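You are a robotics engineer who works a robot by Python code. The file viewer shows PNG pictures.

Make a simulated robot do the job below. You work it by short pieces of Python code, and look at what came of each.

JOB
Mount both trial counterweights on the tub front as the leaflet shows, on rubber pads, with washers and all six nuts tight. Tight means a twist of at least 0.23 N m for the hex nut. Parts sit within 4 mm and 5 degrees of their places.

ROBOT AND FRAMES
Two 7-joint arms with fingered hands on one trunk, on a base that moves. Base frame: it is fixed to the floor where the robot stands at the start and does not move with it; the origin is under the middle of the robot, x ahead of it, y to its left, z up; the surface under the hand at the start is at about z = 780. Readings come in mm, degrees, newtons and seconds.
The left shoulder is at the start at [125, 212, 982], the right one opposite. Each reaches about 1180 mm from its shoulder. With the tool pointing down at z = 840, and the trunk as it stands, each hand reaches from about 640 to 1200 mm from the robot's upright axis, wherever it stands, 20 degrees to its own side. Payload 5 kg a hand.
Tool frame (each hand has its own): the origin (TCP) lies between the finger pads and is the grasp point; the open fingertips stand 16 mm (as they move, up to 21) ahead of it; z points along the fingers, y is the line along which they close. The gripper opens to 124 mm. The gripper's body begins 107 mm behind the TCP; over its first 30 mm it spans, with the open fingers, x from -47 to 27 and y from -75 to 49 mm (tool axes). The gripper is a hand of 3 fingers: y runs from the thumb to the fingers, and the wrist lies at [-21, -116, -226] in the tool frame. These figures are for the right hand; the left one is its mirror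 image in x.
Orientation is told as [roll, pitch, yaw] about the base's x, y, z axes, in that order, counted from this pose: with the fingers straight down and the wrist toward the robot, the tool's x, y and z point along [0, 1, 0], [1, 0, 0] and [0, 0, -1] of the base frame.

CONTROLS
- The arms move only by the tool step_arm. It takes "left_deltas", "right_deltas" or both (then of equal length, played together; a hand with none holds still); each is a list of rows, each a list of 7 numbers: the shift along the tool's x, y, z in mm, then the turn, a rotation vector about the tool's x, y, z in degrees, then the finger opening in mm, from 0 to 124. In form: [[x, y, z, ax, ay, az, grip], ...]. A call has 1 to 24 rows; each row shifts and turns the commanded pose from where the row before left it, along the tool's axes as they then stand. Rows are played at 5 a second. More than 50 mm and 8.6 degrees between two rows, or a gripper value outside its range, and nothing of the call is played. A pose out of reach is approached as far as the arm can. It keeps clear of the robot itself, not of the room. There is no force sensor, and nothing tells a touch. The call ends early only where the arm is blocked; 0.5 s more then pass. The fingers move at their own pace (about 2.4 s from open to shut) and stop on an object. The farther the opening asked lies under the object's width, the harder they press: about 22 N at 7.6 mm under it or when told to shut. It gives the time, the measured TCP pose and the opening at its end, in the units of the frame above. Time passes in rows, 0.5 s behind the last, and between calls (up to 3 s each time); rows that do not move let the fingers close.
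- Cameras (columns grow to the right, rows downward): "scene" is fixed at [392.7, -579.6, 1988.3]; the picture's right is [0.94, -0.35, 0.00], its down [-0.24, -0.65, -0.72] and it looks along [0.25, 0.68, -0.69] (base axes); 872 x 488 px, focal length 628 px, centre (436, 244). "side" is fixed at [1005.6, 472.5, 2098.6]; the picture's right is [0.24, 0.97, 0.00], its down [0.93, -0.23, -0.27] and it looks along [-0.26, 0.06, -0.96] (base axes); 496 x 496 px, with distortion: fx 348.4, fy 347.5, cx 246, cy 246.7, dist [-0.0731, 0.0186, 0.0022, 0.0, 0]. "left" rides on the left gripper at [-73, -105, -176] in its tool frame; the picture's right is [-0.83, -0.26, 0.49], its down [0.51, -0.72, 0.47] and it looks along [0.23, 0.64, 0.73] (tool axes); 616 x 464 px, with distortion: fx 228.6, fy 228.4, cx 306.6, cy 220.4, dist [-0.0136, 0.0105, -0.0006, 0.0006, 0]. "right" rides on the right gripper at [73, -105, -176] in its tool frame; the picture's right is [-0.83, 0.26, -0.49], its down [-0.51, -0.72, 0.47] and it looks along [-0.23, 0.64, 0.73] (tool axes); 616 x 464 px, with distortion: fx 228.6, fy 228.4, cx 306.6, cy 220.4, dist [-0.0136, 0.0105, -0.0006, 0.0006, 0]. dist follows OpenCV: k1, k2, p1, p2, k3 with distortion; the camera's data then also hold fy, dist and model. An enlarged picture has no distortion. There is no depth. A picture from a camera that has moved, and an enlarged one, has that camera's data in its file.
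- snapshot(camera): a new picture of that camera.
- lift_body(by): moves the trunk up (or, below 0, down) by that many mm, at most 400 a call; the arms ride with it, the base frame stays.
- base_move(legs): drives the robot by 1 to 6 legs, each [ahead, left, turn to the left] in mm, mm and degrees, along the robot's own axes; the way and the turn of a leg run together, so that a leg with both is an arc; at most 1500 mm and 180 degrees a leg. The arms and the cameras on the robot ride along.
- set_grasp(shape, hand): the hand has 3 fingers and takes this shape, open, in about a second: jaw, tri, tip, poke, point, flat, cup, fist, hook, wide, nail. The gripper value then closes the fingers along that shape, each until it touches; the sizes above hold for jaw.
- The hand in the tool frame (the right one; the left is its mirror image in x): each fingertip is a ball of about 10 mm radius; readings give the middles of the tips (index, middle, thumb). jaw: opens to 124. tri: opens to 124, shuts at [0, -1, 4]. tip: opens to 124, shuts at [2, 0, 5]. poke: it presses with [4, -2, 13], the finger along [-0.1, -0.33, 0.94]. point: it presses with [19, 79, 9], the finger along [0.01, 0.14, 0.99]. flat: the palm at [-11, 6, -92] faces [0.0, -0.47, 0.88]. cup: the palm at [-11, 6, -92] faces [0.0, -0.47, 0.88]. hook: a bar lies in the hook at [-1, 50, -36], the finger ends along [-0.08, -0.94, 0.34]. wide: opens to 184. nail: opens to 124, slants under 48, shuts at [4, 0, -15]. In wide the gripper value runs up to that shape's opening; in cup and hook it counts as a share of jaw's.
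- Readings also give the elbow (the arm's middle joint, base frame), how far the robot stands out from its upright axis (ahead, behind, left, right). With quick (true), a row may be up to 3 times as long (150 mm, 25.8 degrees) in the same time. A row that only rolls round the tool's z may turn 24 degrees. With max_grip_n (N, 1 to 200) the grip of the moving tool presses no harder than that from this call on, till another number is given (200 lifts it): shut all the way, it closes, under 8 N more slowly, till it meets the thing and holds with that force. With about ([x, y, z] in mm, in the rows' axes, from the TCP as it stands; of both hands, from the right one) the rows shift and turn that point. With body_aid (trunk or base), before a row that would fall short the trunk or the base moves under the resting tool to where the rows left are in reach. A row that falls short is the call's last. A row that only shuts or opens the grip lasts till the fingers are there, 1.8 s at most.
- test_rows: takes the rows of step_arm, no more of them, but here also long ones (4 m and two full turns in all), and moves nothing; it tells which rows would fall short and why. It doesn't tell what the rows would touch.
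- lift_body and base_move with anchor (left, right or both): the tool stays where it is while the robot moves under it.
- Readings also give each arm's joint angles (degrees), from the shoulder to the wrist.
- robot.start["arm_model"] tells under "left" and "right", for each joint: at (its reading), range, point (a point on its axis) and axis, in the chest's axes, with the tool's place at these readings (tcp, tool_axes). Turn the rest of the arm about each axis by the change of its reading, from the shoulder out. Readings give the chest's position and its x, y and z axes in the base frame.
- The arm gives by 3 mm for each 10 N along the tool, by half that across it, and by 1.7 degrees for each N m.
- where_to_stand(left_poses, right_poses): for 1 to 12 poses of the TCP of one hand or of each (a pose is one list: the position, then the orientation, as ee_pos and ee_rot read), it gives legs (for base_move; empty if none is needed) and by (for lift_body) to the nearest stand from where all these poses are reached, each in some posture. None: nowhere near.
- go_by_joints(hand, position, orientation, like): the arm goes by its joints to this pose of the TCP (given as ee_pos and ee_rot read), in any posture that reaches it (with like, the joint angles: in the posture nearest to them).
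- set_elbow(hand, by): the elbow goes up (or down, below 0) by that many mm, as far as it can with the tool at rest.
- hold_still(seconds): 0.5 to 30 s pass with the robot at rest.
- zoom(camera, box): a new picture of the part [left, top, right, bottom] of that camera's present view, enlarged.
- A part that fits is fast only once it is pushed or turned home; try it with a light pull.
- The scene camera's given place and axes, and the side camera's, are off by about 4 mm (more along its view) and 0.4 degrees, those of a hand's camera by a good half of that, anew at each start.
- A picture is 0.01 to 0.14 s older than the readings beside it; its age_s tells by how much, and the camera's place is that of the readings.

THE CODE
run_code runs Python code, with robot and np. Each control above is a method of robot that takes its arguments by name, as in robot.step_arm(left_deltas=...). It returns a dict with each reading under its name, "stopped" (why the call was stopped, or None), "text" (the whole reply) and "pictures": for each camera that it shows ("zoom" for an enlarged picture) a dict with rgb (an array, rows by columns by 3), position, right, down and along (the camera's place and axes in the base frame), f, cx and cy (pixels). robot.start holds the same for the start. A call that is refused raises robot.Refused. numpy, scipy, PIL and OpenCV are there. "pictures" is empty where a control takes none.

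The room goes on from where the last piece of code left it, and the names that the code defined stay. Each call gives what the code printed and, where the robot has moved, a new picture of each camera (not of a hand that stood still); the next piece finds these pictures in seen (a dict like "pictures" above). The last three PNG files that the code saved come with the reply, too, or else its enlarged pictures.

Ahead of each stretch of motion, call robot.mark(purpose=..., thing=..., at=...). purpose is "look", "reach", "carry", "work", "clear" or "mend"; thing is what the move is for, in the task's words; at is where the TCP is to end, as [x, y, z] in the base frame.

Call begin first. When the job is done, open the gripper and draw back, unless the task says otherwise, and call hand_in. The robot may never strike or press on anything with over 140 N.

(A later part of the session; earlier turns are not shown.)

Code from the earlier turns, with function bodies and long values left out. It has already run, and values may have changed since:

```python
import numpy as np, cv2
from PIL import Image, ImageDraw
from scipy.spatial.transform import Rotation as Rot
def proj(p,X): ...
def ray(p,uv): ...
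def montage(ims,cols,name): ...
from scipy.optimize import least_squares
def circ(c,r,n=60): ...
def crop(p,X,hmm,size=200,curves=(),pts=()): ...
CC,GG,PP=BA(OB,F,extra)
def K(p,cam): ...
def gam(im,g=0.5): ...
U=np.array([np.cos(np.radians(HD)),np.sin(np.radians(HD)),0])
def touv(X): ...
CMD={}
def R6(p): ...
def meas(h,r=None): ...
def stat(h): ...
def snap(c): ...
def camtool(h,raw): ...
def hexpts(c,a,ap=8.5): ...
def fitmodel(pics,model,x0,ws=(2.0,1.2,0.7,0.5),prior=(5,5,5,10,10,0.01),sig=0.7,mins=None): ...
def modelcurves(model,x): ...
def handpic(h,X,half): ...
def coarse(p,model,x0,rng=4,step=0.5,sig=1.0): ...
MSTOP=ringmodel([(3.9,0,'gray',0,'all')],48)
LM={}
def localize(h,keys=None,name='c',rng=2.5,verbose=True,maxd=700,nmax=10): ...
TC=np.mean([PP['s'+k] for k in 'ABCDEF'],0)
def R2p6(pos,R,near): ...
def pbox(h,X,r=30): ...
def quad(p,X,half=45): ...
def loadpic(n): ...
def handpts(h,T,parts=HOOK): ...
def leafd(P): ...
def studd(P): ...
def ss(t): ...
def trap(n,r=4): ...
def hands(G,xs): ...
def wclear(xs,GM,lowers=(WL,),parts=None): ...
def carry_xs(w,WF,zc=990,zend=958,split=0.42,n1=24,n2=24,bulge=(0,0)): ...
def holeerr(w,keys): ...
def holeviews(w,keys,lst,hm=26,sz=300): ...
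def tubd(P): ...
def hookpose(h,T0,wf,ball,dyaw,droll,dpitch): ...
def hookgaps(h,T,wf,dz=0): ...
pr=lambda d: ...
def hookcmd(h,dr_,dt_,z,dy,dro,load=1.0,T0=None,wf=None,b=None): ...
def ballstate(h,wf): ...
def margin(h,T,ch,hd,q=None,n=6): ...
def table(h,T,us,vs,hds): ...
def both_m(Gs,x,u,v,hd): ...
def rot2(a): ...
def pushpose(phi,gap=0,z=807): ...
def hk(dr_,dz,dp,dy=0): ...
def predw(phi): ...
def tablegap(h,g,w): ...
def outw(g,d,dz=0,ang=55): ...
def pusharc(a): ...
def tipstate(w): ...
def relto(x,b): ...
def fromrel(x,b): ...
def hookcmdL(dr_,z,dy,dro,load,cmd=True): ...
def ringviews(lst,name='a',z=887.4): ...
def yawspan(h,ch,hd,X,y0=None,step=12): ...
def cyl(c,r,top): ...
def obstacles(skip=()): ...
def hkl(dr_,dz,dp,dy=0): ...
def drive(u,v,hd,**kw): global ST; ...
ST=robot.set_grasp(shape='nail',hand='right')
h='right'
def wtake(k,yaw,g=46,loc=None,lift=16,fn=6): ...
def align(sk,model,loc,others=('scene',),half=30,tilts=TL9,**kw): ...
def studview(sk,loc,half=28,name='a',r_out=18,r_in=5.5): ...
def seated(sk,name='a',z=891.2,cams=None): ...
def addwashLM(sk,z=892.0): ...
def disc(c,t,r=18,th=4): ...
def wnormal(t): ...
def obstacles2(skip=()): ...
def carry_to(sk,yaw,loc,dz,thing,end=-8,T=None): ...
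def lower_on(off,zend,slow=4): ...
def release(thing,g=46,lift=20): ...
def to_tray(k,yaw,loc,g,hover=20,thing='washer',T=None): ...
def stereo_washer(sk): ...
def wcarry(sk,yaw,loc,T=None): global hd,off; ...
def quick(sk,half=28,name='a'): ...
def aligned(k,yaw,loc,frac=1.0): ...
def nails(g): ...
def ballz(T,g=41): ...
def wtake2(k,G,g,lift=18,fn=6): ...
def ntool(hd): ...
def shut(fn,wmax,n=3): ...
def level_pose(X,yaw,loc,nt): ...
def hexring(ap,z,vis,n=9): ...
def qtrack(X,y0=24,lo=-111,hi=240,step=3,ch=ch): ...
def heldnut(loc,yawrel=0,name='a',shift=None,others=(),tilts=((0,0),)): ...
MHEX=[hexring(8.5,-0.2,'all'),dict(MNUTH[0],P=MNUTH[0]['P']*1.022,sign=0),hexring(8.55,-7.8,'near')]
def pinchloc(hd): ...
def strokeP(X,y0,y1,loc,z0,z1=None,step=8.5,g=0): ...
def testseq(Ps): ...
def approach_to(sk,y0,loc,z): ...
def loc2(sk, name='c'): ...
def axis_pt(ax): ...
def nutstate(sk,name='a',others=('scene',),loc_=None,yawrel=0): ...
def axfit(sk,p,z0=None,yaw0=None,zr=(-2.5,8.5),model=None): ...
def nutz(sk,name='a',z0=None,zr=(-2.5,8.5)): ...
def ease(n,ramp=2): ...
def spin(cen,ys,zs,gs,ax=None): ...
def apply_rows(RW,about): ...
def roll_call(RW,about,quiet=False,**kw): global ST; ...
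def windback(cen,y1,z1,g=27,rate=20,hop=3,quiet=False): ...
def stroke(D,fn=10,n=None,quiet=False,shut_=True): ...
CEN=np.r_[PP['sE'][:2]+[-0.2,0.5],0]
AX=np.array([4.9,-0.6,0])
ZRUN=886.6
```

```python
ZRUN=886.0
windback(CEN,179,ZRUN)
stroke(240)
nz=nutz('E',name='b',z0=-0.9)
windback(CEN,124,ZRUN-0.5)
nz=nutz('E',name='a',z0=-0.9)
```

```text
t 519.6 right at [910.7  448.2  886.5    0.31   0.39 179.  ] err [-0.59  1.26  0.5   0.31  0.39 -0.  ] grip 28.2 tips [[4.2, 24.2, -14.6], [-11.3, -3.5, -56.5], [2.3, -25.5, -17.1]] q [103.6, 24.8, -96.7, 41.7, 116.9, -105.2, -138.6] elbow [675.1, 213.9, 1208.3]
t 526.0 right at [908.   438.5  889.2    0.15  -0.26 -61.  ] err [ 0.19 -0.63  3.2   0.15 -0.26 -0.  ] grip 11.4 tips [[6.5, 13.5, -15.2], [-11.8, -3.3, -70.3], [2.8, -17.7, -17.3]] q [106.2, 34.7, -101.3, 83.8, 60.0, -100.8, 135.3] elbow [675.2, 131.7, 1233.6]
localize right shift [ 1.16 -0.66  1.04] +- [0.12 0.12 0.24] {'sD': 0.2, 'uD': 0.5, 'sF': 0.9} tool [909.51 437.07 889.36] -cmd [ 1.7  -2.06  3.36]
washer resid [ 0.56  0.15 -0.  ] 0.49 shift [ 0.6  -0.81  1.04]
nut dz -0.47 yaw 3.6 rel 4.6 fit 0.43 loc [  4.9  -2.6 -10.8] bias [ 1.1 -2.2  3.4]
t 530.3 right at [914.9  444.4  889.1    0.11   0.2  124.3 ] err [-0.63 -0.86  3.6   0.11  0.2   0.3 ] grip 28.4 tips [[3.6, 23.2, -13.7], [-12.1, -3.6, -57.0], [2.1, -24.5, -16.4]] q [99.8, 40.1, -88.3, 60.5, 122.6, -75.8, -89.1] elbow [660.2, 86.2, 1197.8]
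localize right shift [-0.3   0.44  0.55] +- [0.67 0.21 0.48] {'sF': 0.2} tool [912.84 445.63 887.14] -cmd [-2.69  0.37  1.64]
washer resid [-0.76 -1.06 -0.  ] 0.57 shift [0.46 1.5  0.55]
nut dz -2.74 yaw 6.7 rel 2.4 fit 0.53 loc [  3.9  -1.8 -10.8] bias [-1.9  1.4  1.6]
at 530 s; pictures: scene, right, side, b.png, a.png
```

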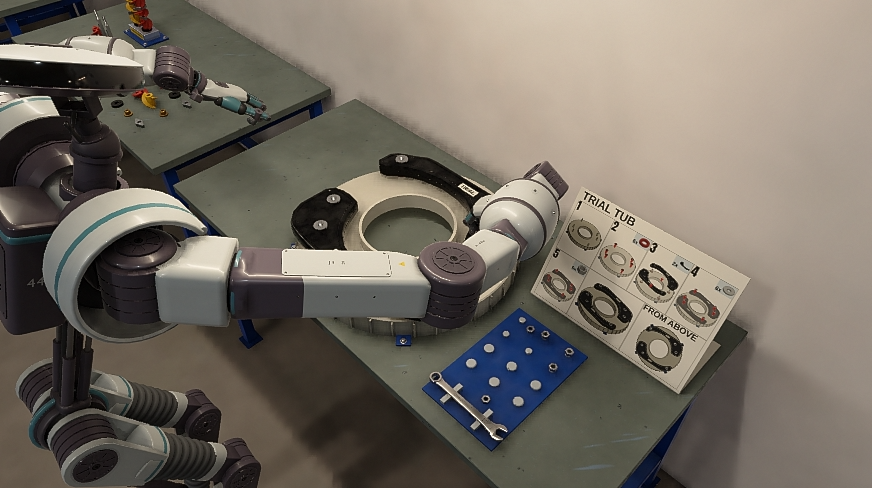

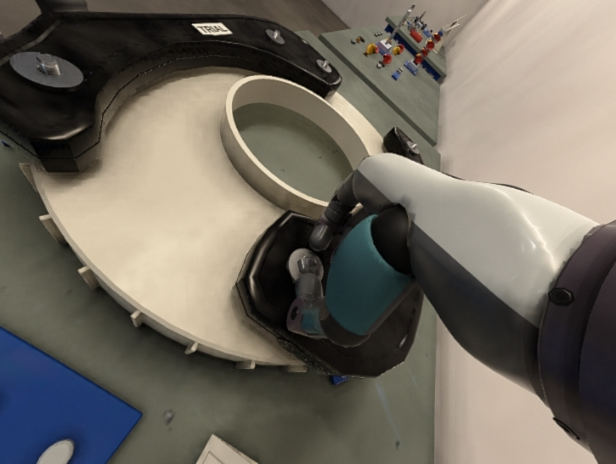

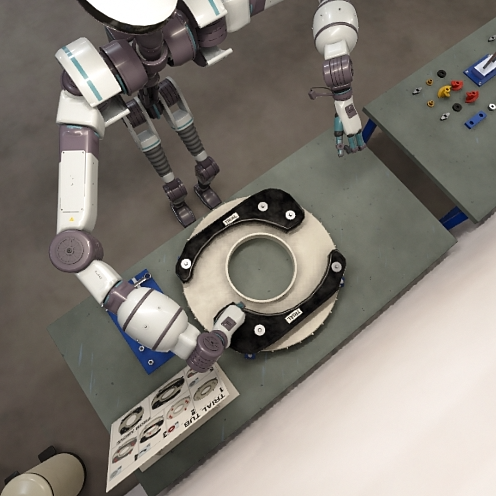

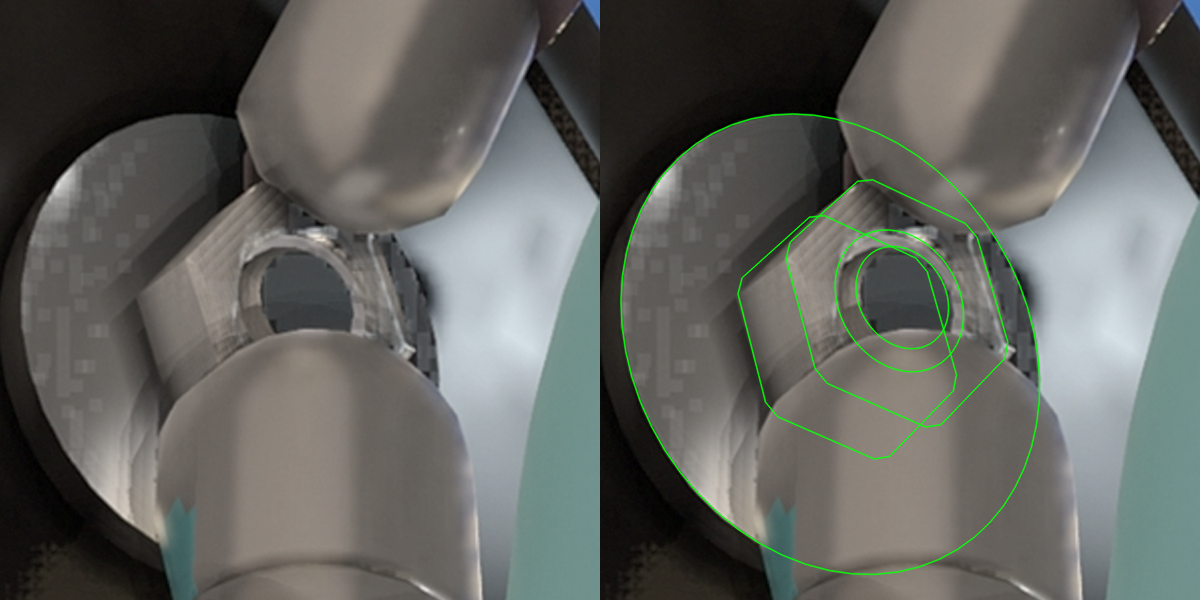

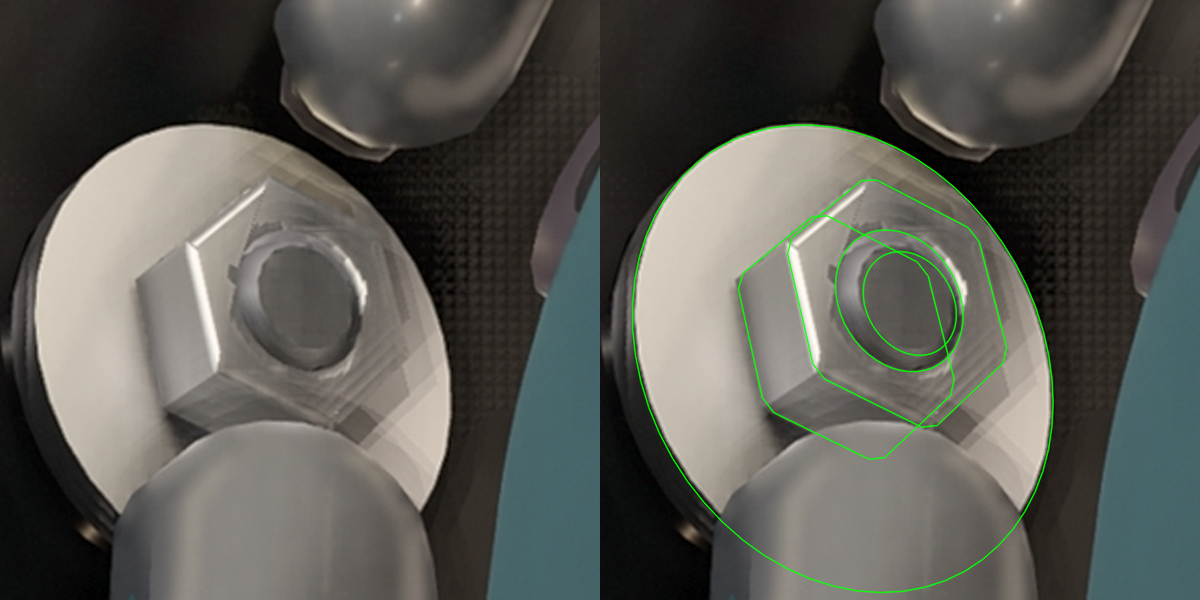

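```python
def nutz(sk,name='a',z0=None,zr=(-2.5,8.5),half=22):
    t,R,d=localize(h,keys=[k for k in LM if k[1]!=sk or k[0]=='n'],nmax=8,maxd=480,name=None,verbose=False)
    S=PP['s'+sk]; p,raw=handpic(h,S+[0,0,1],20); p['position']=p['position']+d
    y0,_=coarse(p,MSTOP,np.r_[S,0,0,0],2.5,step=0.25); y,f1=fitmodel([p],MSTOP,y0,ws=(0.6,0.5,0.4),prior=(5,5,0.001,0.001,0.001,0.001))
    if f1>0.45: p['position']=p['position']-(y[:3]-S); d=d-(y[:3]-S)
    tc,Rc=camtool(h,raw); tc=tc+d
    x,fr=axfit(sk,p,z0,zr=zr); l=Rc.T@(x[:3]-tc)
    print('nut dz %.2f yaw %.1f rel %.1f fit %.2f stud fit %.2f'%(x[2]-S[2],x[5]%60,(x[5]-meas(h)[5]+30)%60-30,fr,f1),'loc',l.round(1),'bias',(tc-CMD[h][:3]).round(1))
    ims=[gam(crop(p,x[:3],half,600)[0],0.8),gam(crop(p,x[:3],half,600,modelcurves(MHEX,x)+[circ(S,3.9)])[0],0.8)]
    if name: montage(ims,2,name)
    return dict(x=x,fr=fr,loc=l,tc=tc,Rc=Rc,p=p,dz=x[2]-S[2],ims=ims,raw=raw)
nz=nutz('E',name='b',z0=-0.9)
roll_call([[0,0,0,0,0,0,0],[0,0,0,0,0,0,0]],AX,max_grip_n=30)
nz=nutz('E',name='c',z0=-0.9)
stroke(70,fn=30,n=10,shut_=False)
nz=nutz('E',name='a',z0=-1.2)
```

```text
nut dz -1.36 yaw 4.4 rel 0.1 fit 0.50 stud fit 0.42 loc [  3.8  -2.4 -12.1] bias [-2.7  0.4  1.6]
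t 531.8 right at [914.7  446.4  888.8   -0.17   0.25 124.2 ] err [-0.83  1.14  3.3  -0.17  0.25  0.2 ] grip 9.8 tips [[6.0, 14.5, -13.9], [-12.1, -5.1, -62.0], [2.9, -17.3, -17.1]] q [99.9, 39.9, -88.4, 60.5, 122.5, -75.8, -88.7] elbow [663.0, 87.1, 1199.4]
nut dz -1.35 yaw 17.7 rel 13.5 fit 0.36 stud fit 0.42 loc [  4.4  -2.7 -11.5] bias [-1.7  0.9  2.3]
t 534.2 right at [917.6  440.4  889.1    0.18   0.24  54.1 ] err [1.48 0.77 3.6  0.18 0.24 0.1 ] grip 9.5 tips [[5.2, 14.0, -14.2], [-11.6, -2.9, -71.1], [2.9, -17.3, -17.1]] q [108.9, 53.2, -105.2, 90.4, 80.5, -35.0, 11.1] elbow [631.2, -12.4, 1253.0]
nut dz -6.45 yaw 55.1 rel 1.0 fit 0.38 stud fit 0.46 loc [ 1.6  1.6 -5.6] bias [-0.4  0.7  3.1]
at 534 s; pictures: scene, right, side, b.png, c.png, a.png
```

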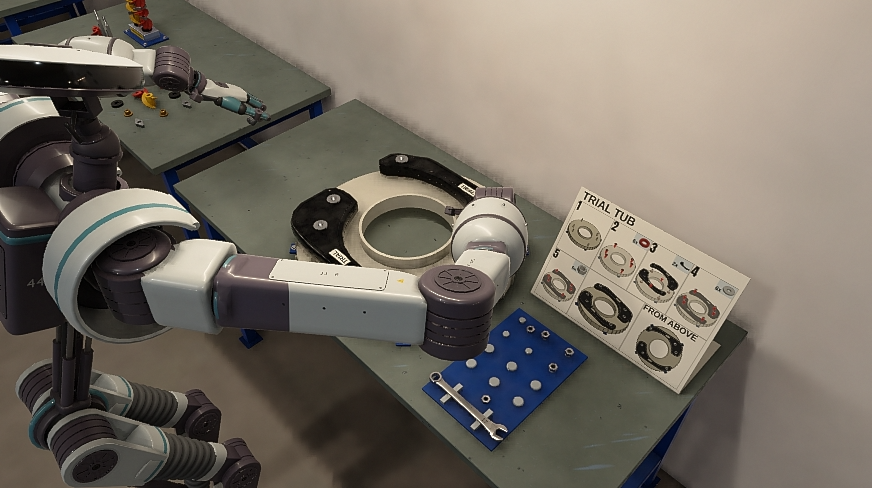

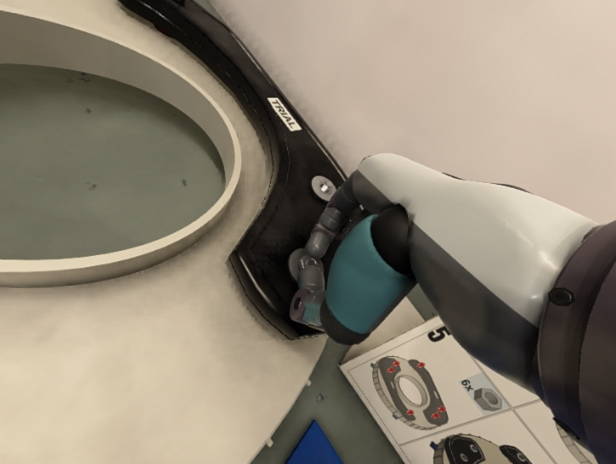

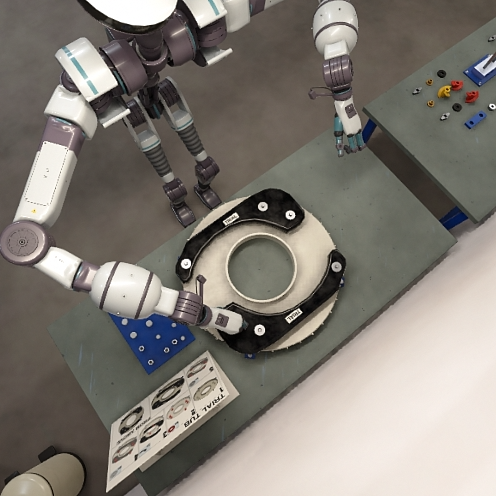

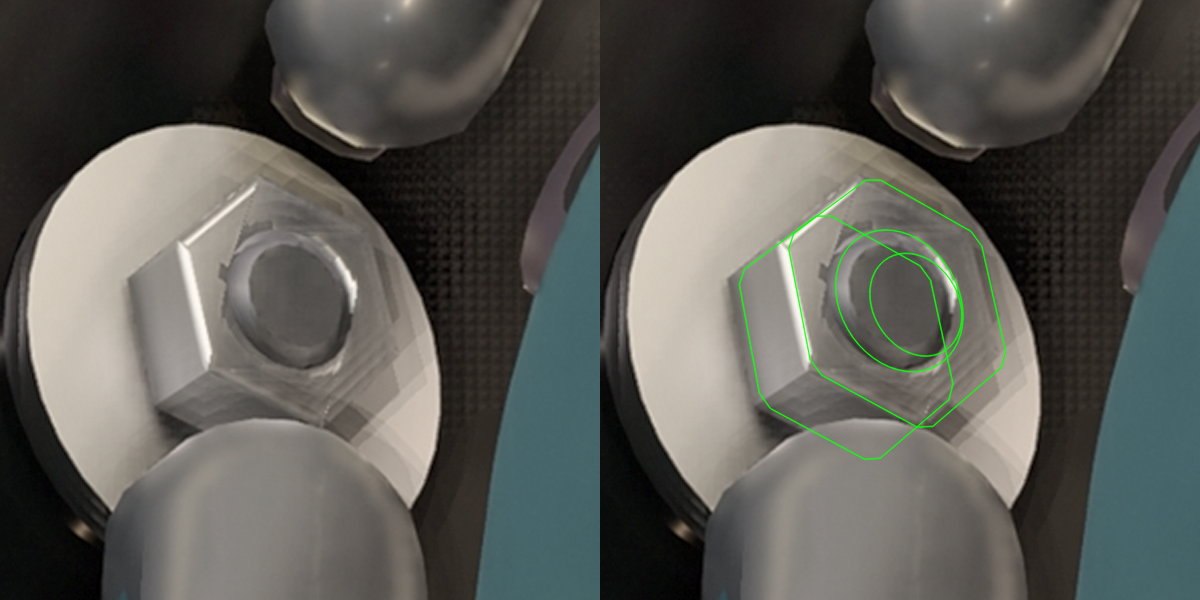

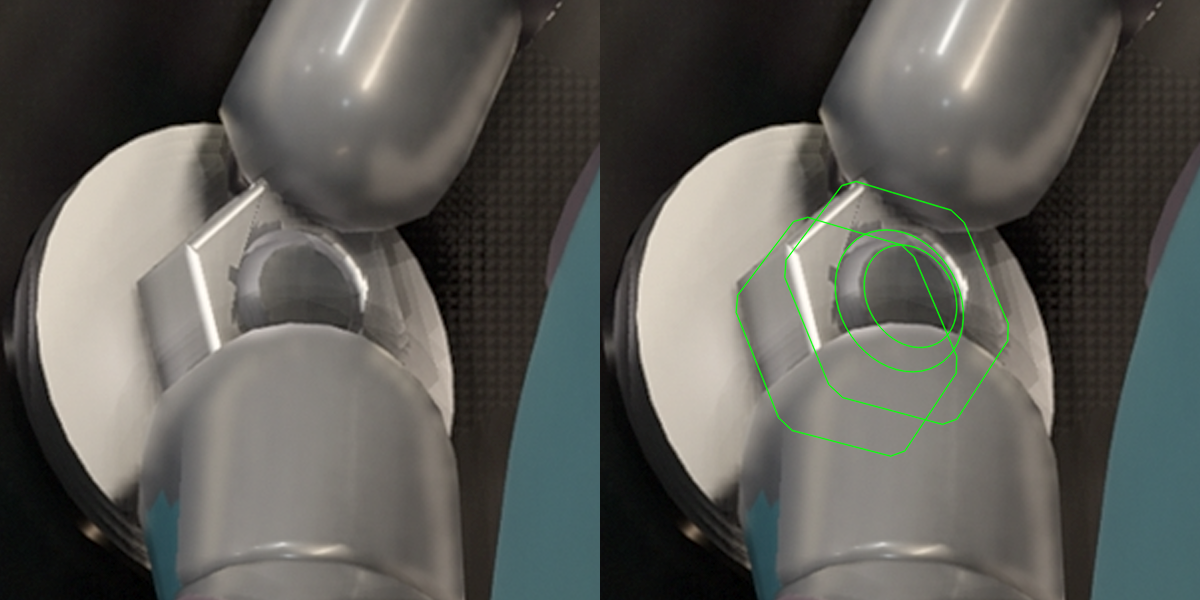

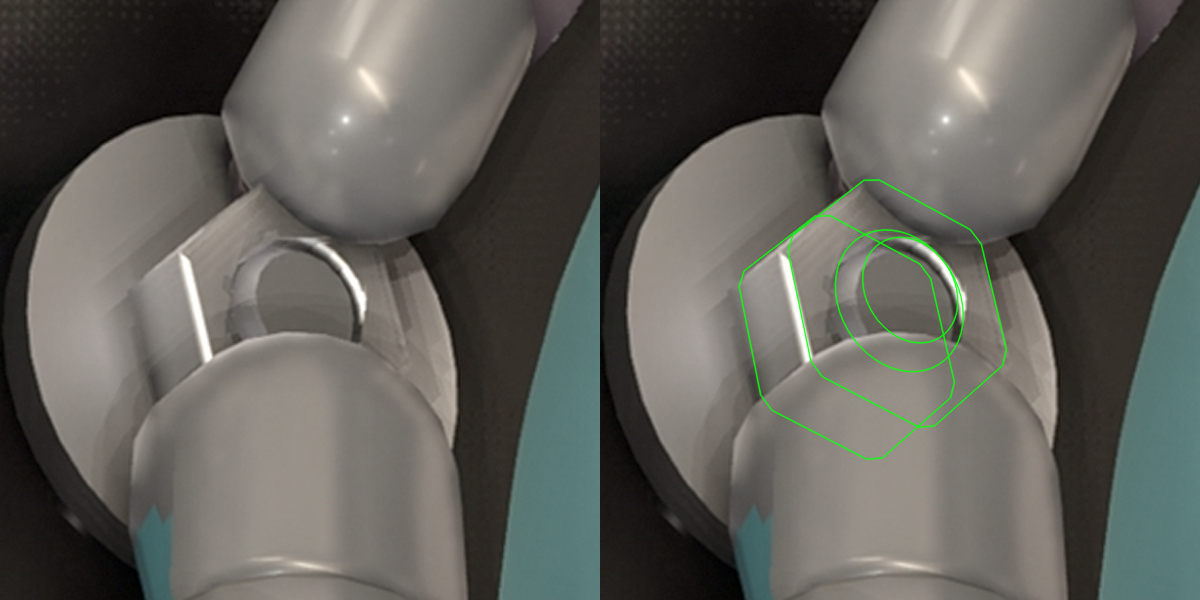

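```python
def topview(sk,z=899.4,name=None,half=16,size=480,lab=''):
    raw=snap(h); tc,Rc=camtool(h,raw); X=tc+Rc@np.array([4.5,-2.4,0]); X[2]=z
    p,_=handpic(h,X,18)
    # centre on the nut's hole
    best=None
    for a in range(0,60,6):
        x0,sc=coarse(p,MHEX[:2],np.r_[X,0,0,a],3.0,step=0.4)
        x,fr=fitmodel([p],MHEX,x0,ws=(0.8,0.6,0.5),prior=(3,3,0.001,0.001,0.001,6))
        if best is None or fr>best[1]: best=(x,fr)
    x,fr=best; yw=np.degrees(np.arctan2(Rc[1,1],Rc[0,1]))
    ex=np.array([np.sin(np.radians(yw)),-np.cos(np.radians(yw)),0]); ey=np.array([np.cos(np.radians(yw)),np.sin(np.radians(yw)),0])
    g=np.linspace(-half,half,size); gx,gy=np.meshgrid(g,-g); P=(x[:3]+gx[...,None]*ex+gy[...,None]*ey).reshape(-1,3)
    uv_=proj(p,P).reshape(size,size,2).astype(np.float32)-0.5; im=cv2.remap(p['rgb'],uv_[...,0],uv_[...,1],cv2.INTER_CUBIC)
    lab_=cv2.cvtColor(im,cv2.COLOR_RGB2LAB); lab_[...,0]=cv2.createCLAHE(3.0,(3,3)).apply(lab_[...,0]); im=cv2.cvtColor(lab_,cv2.COLOR_LAB2RGB)
    rel=(x[5]-yw+30)%60-30
    for q_ in hexpts(np.zeros(3),x[5])[:6]:
        c=(int(size/2+(q_@ex)*size/2/half),int(size/2-(q_@ey)*size/2/half)); cv2.circle(im,c,3,(0,255,0),-1)
    cv2.putText(im,'%s yaw %.1f nut %.1f rel %.1f (%.2f)'%(lab,yw,x[5]%60,rel,fr),(3,16),0,0.55,(255,255,0),1)
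    if name: Image.fromarray(im).save(name+'.png')
    print('hand yaw %.2f (cmd %.2f) nut %.1f rel %.1f fit %.2f'%(yw,CMD[h][5],x[5]%60,rel,fr),'loc',(Rc.T@(x[:3]-tc)).round(1))
    return im,x,rel
TV=[topview('E')[0]]
stroke(45,fn=30,n=7,shut_=False)
TV.append(topview('E')[0]); montage(TV,3,'a')
```

```text
hand yaw 54.04 (cmd 54.00) nut 11.9 rel 17.9 fit 0.32 loc [  7.   -1.1 -10.8]
t 536.0 right at [914.2  437.8  888.4    0.2    0.03   9.2 ] err [1.03 0.52 2.9  0.2  0.03 0.2 ] grip 9.2 tips [[5.2, 14.0, -14.2], [-11.6, -2.9, -71.1], [2.9, -17.3, -17.1]] q [105.7, 50.5, -101.6, 98.3, 45.2, -60.9, 78.1] elbow [639.2, 6.0, 1239.9]
hand yaw 9.13 (cmd 9.00) nut 11.3 rel 2.2 fit 0.40 loc [  4.2  -2.6 -11.4]
at 536 s; pictures: scene, right, side, a.png
```

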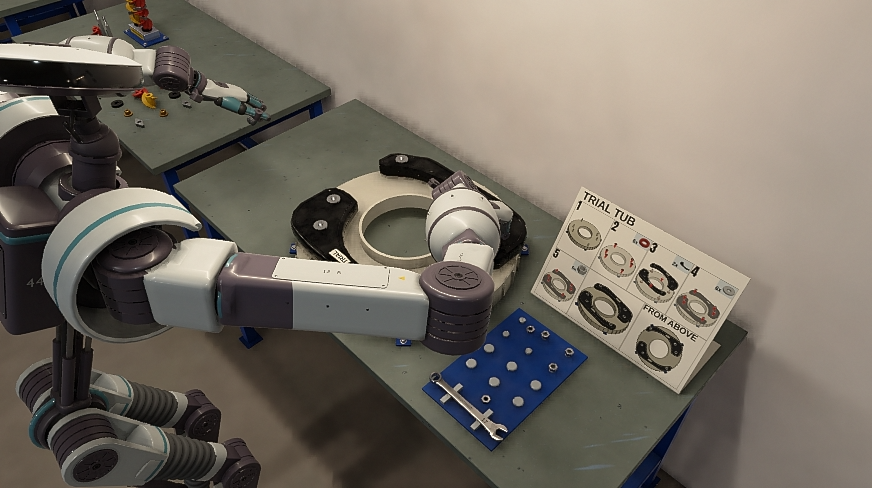

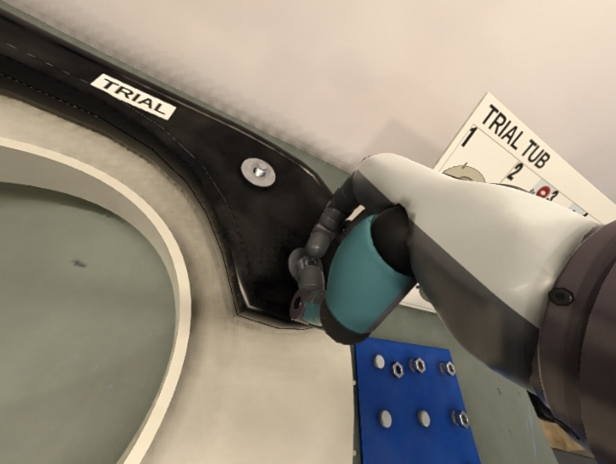

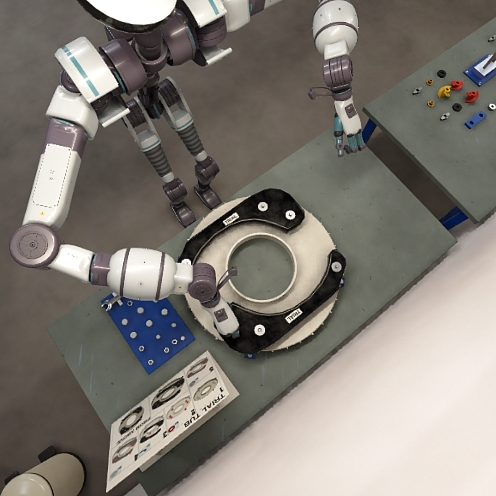

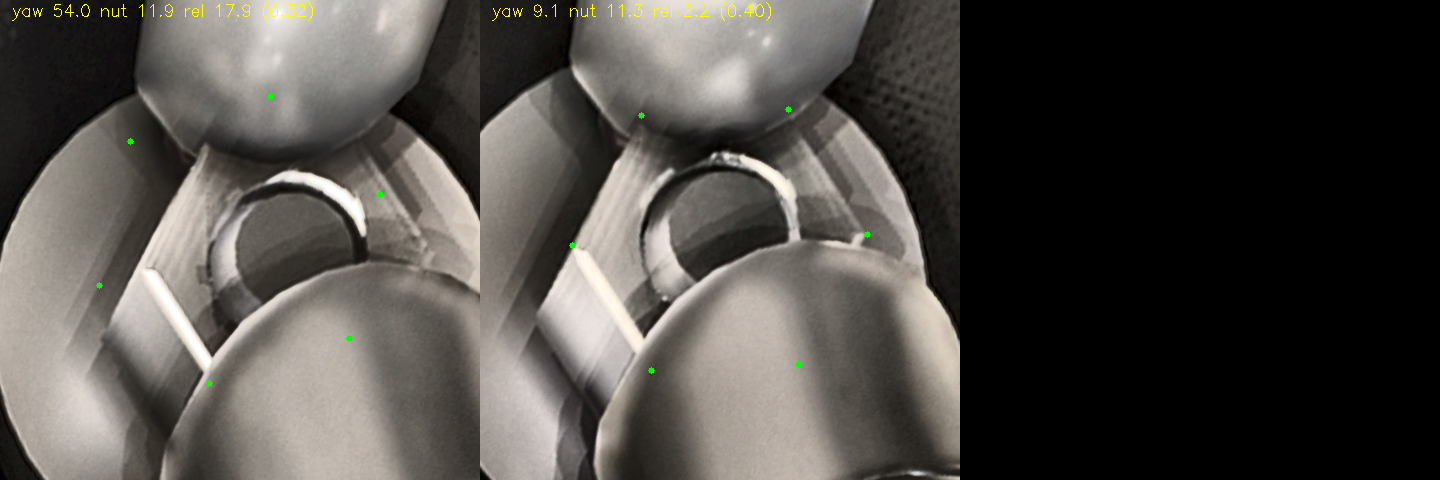

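```python
stroke(45,fn=30,n=7,shut_=False)
TV.append(topview('E')[0]); montage(TV[-2:],2,'a')
```

```text
t 538.0 right at [910.3  437.   887.9    0.24  -0.18 -35.9 ] err [ 0.89 -0.71  2.4   0.24 -0.18  0.1 ] grip 9.3 tips [[5.2, 14.0, -14.2], [-11.6, -2.9, -71.1], [2.9, -17.3, -17.1]] q [104.3, 41.0, -98.5, 92.5, 48.6, -91.3, 115.6] elbow [662.4, 82.3, 1223.0]
hand yaw -35.89 (cmd -36.00) nut 12.1 rel -12.0 fit 0.35 loc [  7.9  -2.3 -10.6]
at 538 s; pictures: scene, right, side, a.png
```

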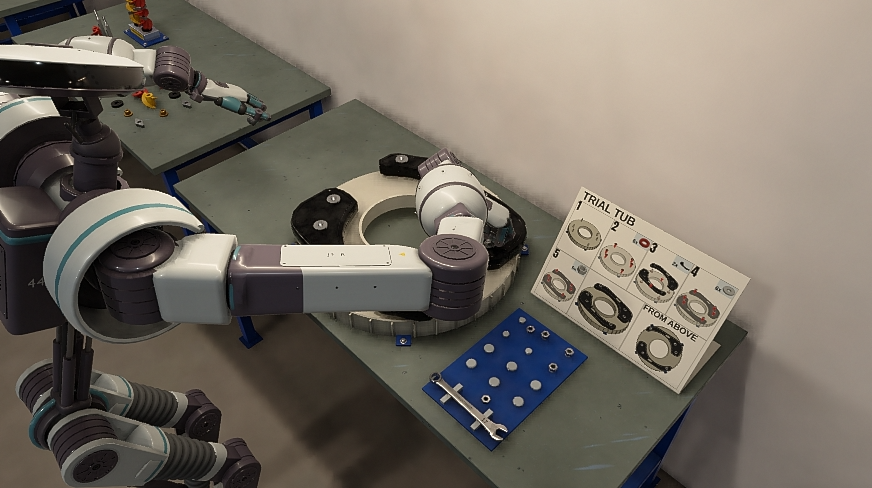

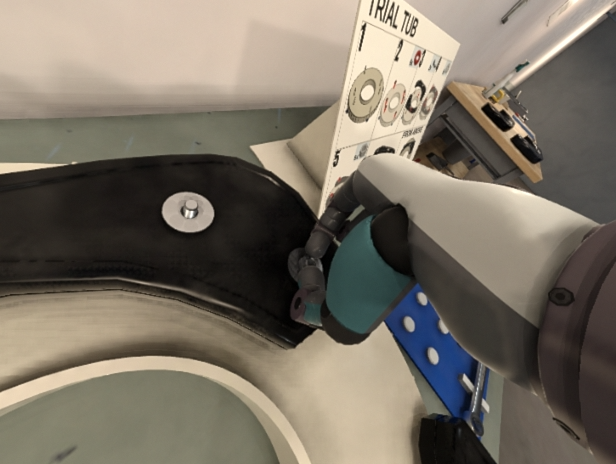

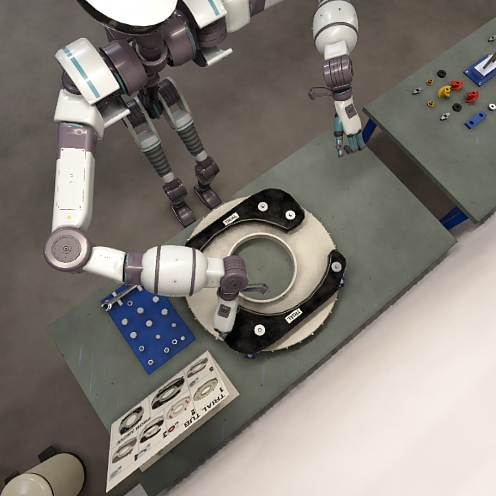

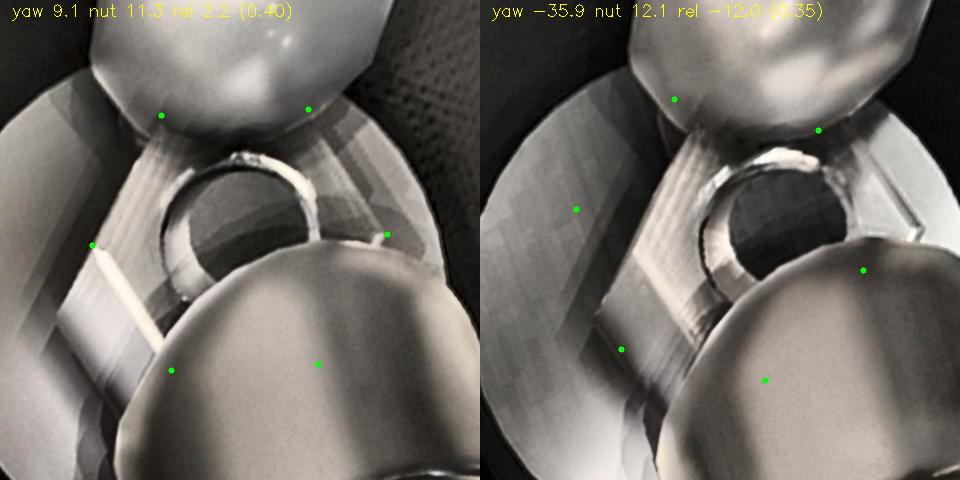

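```python
def topview(name=None,half=15,size=450,lab='',loc_=(4.3,-2.5,-11.3)):
    raw=snap(h); tc,Rc=camtool(h,raw); X=tc+Rc@np.array(loc_)
    p,_=handpic(h,X,18); yw=np.degrees(np.arctan2(Rc[1,1],Rc[0,1]))
    ex=-Rc[:,0]; ey=Rc[:,1]
    g=np.linspace(-half,half,size); gx,gy=np.meshgrid(g,-g); P=(X+gx[...,None]*ex+gy[...,None]*ey).reshape(-1,3)
    uv_=proj(p,P).reshape(size,size,2).astype(np.float32)-0.5; im=cv2.remap(p['rgb'],uv_[...,0],uv_[...,1],cv2.INTER_CUBIC)
    # hexagon angle from the gradient directions in the ring left of the fingers
    G_=cv2.GaussianBlur(cv2.cvtColor(im,cv2.COLOR_RGB2GRAY).astype(np.float32),(0,0),2.0); dx=cv2.Sobel(G_,cv2.CV_32F,1,0); dy=-cv2.Sobel(G_,cv2.CV_32F,0,1)
    m=(gx<-5.5)&(gx>-11)&(gy>-6)&(gy<5); ang=np.degrees(np.arctan2(dy,dx))[m]; w=np.hypot(dx,dy)[m]
    a=np.arange(-30,30,0.5); sc=[(w*np.exp(-((((ang-90-a_)+30)%60-30)/2.5)**2)).sum() for a_ in a]; rel=a[int(np.argmax(sc))]
    lab_=cv2.cvtColor(im,cv2.COLOR_RGB2LAB); lab_[...,0]=cv2.createCLAHE(3.0,(3,3)).apply(lab_[...,0]); im=cv2.cvtColor(lab_,cv2.COLOR_LAB2RGB)
    for k_ in range(6):
        t_=np.radians(rel+60*k_); cv2.circle(im,(int(size/2+9.8*np.cos(t_)*size/2/half),int(size/2-9.8*np.sin(t_)*size/2/half)),3,(0,255,0),-1)
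    cv2.putText(im,'%s yaw %.1f rel %.1f'%(lab,yw,rel),(3,16),0,0.6,(255,255,0),2)
    if name: Image.fromarray(im).save(name+'.png')
    print('hand yaw %.2f lag %.2f nut rel %.1f nut %.1f'%(yw,(yw-CMD[h][5]+180)%360-180,rel,(yw+rel)%60))
    return im,rel
TV=[topview()[0]]
stroke(45,fn=30,n=7,shut_=False)
TV.append(topview()[0]); montage(TV[-2:],2,'a')
```

```text
hand yaw -35.89 lag 0.11 nut rel 2.5 nut 26.6
t 539.7 right at [907.   440.3  889.7   -0.05  -0.31 -80.6 ] err [-0.06 -0.37  4.2  -0.05 -0.31  0.4 ] grip 10.1 tips [[6.5, 13.3, -13.8], [-11.6, -2.9, -71.1], [2.0, -17.3, -17.0]] q [102.6, 31.1, -94.7, 75.5, 64.4, -109.9, 147.6] elbow [674.5, 164.9, 1208.0]
hand yaw -80.68 lag 0.32 nut rel 7.5 nut 46.8
at 540 s; pictures: scene, right, side, a.png
```

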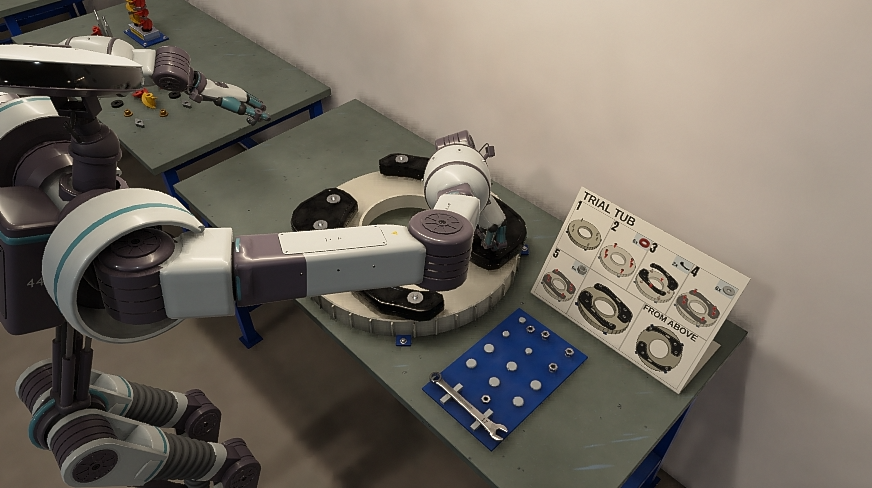

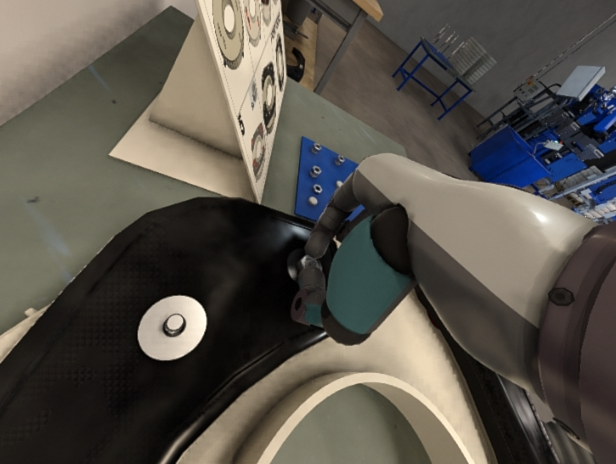

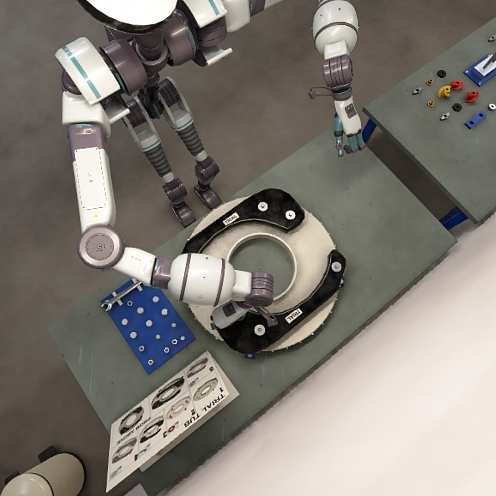

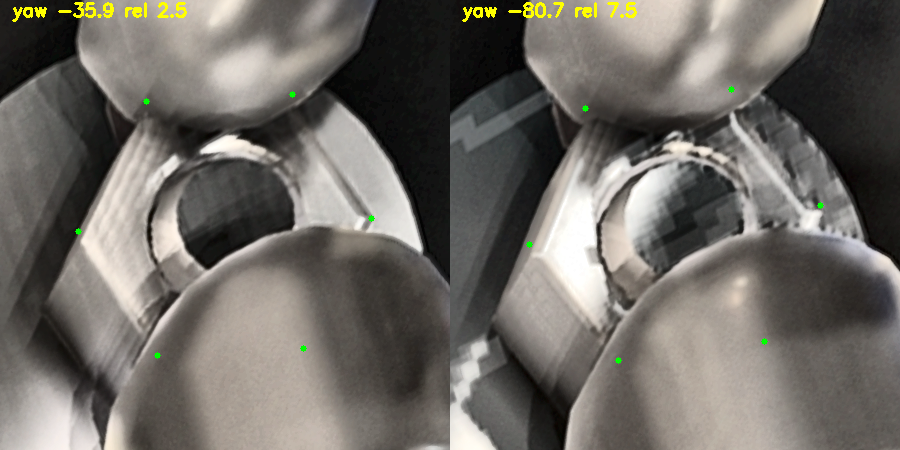

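```python
RAW=[snap(h)]
roll_call([[0,0,0,0,0,4.5,0],[0,0,0,0,0,4.5,0]],AX,max_grip_n=30)
TV.append(topview()[0]); montage(TV[-3:],3,'a'); RAW.append(snap(h))
```

```text
t 540.6 right at [907.4 440.2 887.7  -0.1  -0.5 -89.9] err [ 0.49 -1.23  2.2  -0.1  -0.5   0.1 ] grip 10.1 tips [[6.5, 13.3, -13.8], [-11.6, -2.9, -71.1], [2.0, -17.3, -17.0]] q [104.7, 29.0, -98.5, 71.1, 71.7, -109.8, 155.1] elbow [675.0, 182.0, 1220.1]
hand yaw -89.89 lag 0.11 nut rel 8.0 nut 38.1
at 541 s; pictures: scene, right, side, a.png
```

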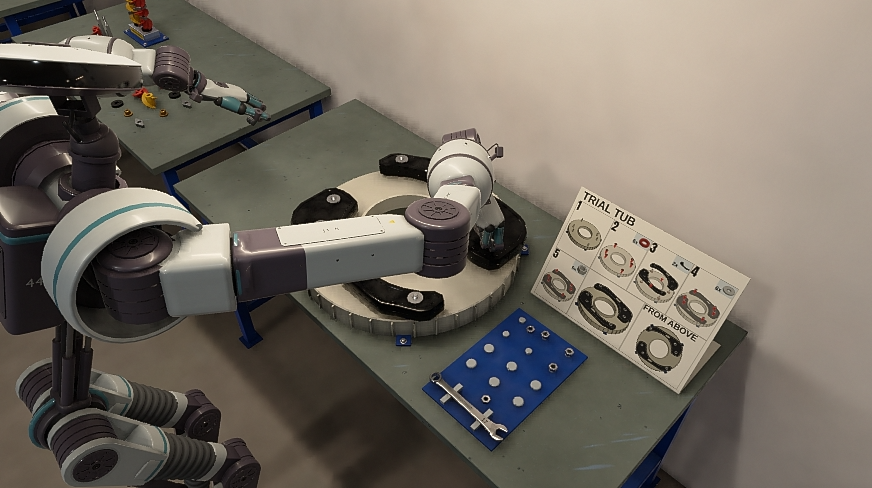

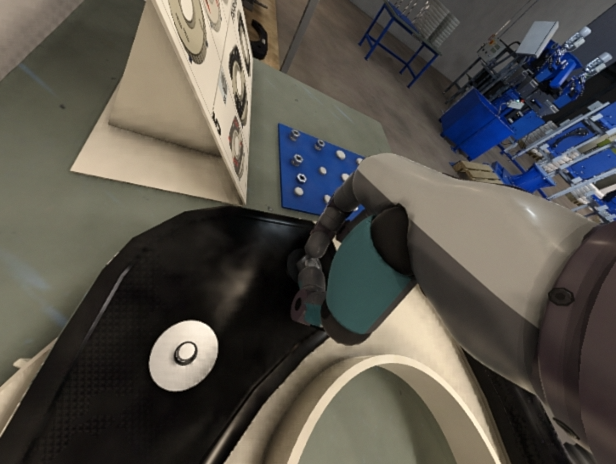

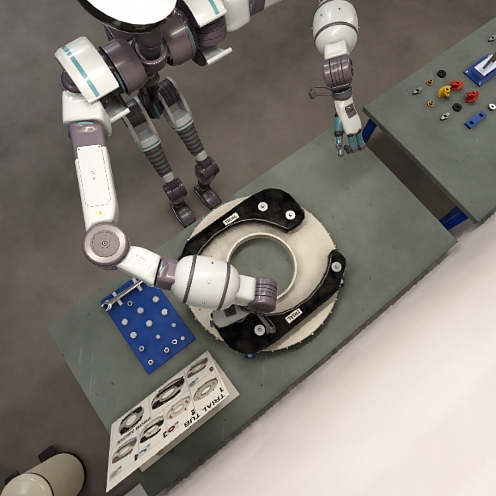

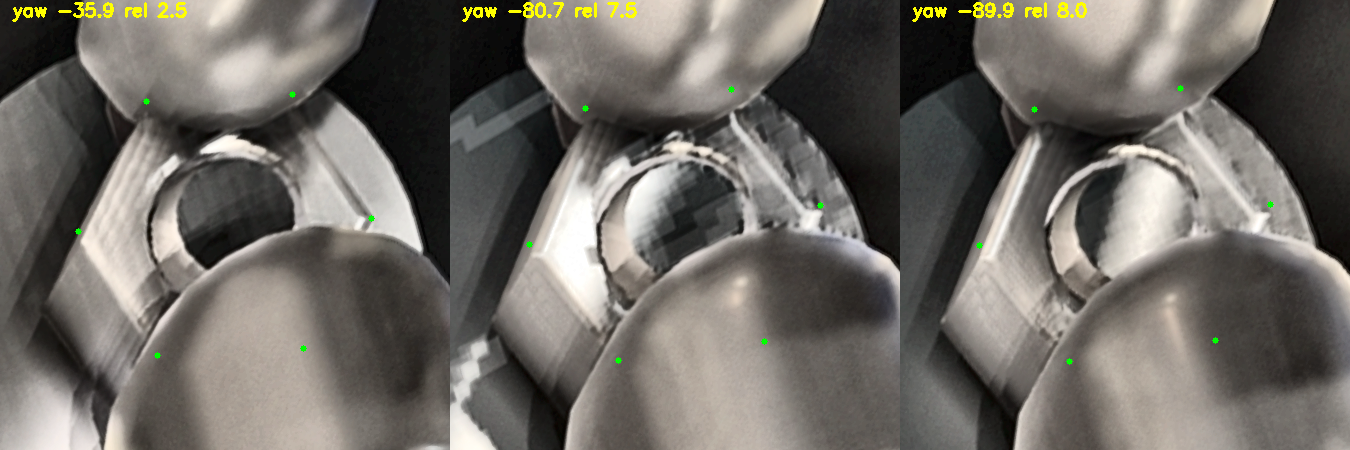

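```python
HM=np.full((464,616),255,np.uint8); cv2.fillPoly(HM,[np.array([(275,240),(300,200),(355,143),(470,165),(616,195),(616,464),(530,464),(480,390),(405,305),(370,358),(275,350)])],0)
def scene_pt(C,r):
    ts=[5000.]
    if r[2]<-1e-3:
        for z,ok in((880,lambda X:np.linalg.norm(X[:2]-TC[:2])<300 and np.linalg.norm(X[:2]-TC[:2])>160),(780,lambda X:611<touv(X)[0]<1315 and -540<touv(X)[1]<945),(0,lambda X:True)):
            t=(z-C[2])/r[2]
            if t>0 and ok(C+t*r): ts.append(t)
    ru=r[:2]@U[:2]
    if ru>1e-3: ts.append((1350-C[:2]@U[:2])/ru)
    return C+min(ts)*r
def relrot(p0,p1,verbose=True):
    a=K(p0,h); g0=cv2.cvtColor(p0['rgb'],cv2.COLOR_RGB2GRAY); g1=cv2.cvtColor(p1['rgb'],cv2.COLOR_RGB2GRAY)
    g1=np.clip(g1*(g0[HM>0].mean()/g1[HM>0].mean()),0,255).astype(np.uint8)
    f0=cv2.goodFeaturesToTrack(g0,500,0.015,7,mask=HM,blockSize=5)
    f1,st,er=cv2.calcOpticalFlowPyrLK(g0,g1,f0,None,winSize=(15,15),maxLevel=2,criteria=(3,50,0.001)); ok=st[:,0]>0
    f0=f0[ok,0]+0.5; f1=f1[ok,0]+0.5; C=np.array(a['position'])
    rs=np.array([np.array(ray(a,u_)).reshape(-1) for u_ in f0]); rs/=np.linalg.norm(rs,axis=1)[:,None]
    X=np.array([scene_pt(C,r_) for r_ in rs]); base=proj(a,X); tc,_=camtool(h,p0)
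    def res(v):
        Xn=Rot.from_rotvec(-np.radians(v[:3])).apply(X-tc-v[3:])+tc
        return ((proj(a,Xn)-base)-(f1-f0)).ravel()
    so=least_squares(res,np.zeros(6),loss='cauchy',f_scale=0.15); r_=res(so.x).reshape(-1,2)
    if verbose: print('hand turned (x,y,z deg)',so.x[:3].round(3).tolist(),'moved',so.x[3:].round(2),'n',len(X),'med res',np.median(np.linalg.norm(r_,axis=1)).round(2))
    return so.x
p0=snap(h); pb=snap(h); relrot(p0,pb)
roll_call([[0,0,0,0,0,0,27]],AX)
p1=snap(h); v=relrot(p0,p1); print('torque ~',-v[2]/1.7)
nz=nutz('E',z0=-1.4); im,rel=topview('b')
```

```text
hand turned (x,y,z deg) [-0.0, -0.0, -0.0] moved [-0.   -0.   -0.01] n 327 med res 0.02
t 542.1 right at [906.6 441.  886.1  -0.1  -0.2 -89.9] err [-0.31 -0.43  0.6  -0.1  -0.2   0.1 ] grip 30.1 tips [[3.6, 24.2, -15.0], [-12.8, -4.3, -57.1], [1.7, -24.2, -16.8]] q [104.6, 28.9, -98.5, 70.9, 71.8, -109.9, 155.0] elbow [675.4, 181.9, 1219.3]
hand turned (x,y,z deg) [-0.109, 0.282, -0.076] moved [-0.14  0.6  -1.87] n 327 med res 0.23
torque ~ 0.0449303293327234
nut dz -3.39 yaw 45.3 rel 15.2 fit 0.61 stud fit 0.85 loc [  3.3  -0.8 -10.1] bias [ 1.  -2.1  1.7]
hand yaw -89.96 lag 0.04 nut rel 8.5 nut 38.5
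at 542 s; pictures: scene, right, side, a.png, b.png
```

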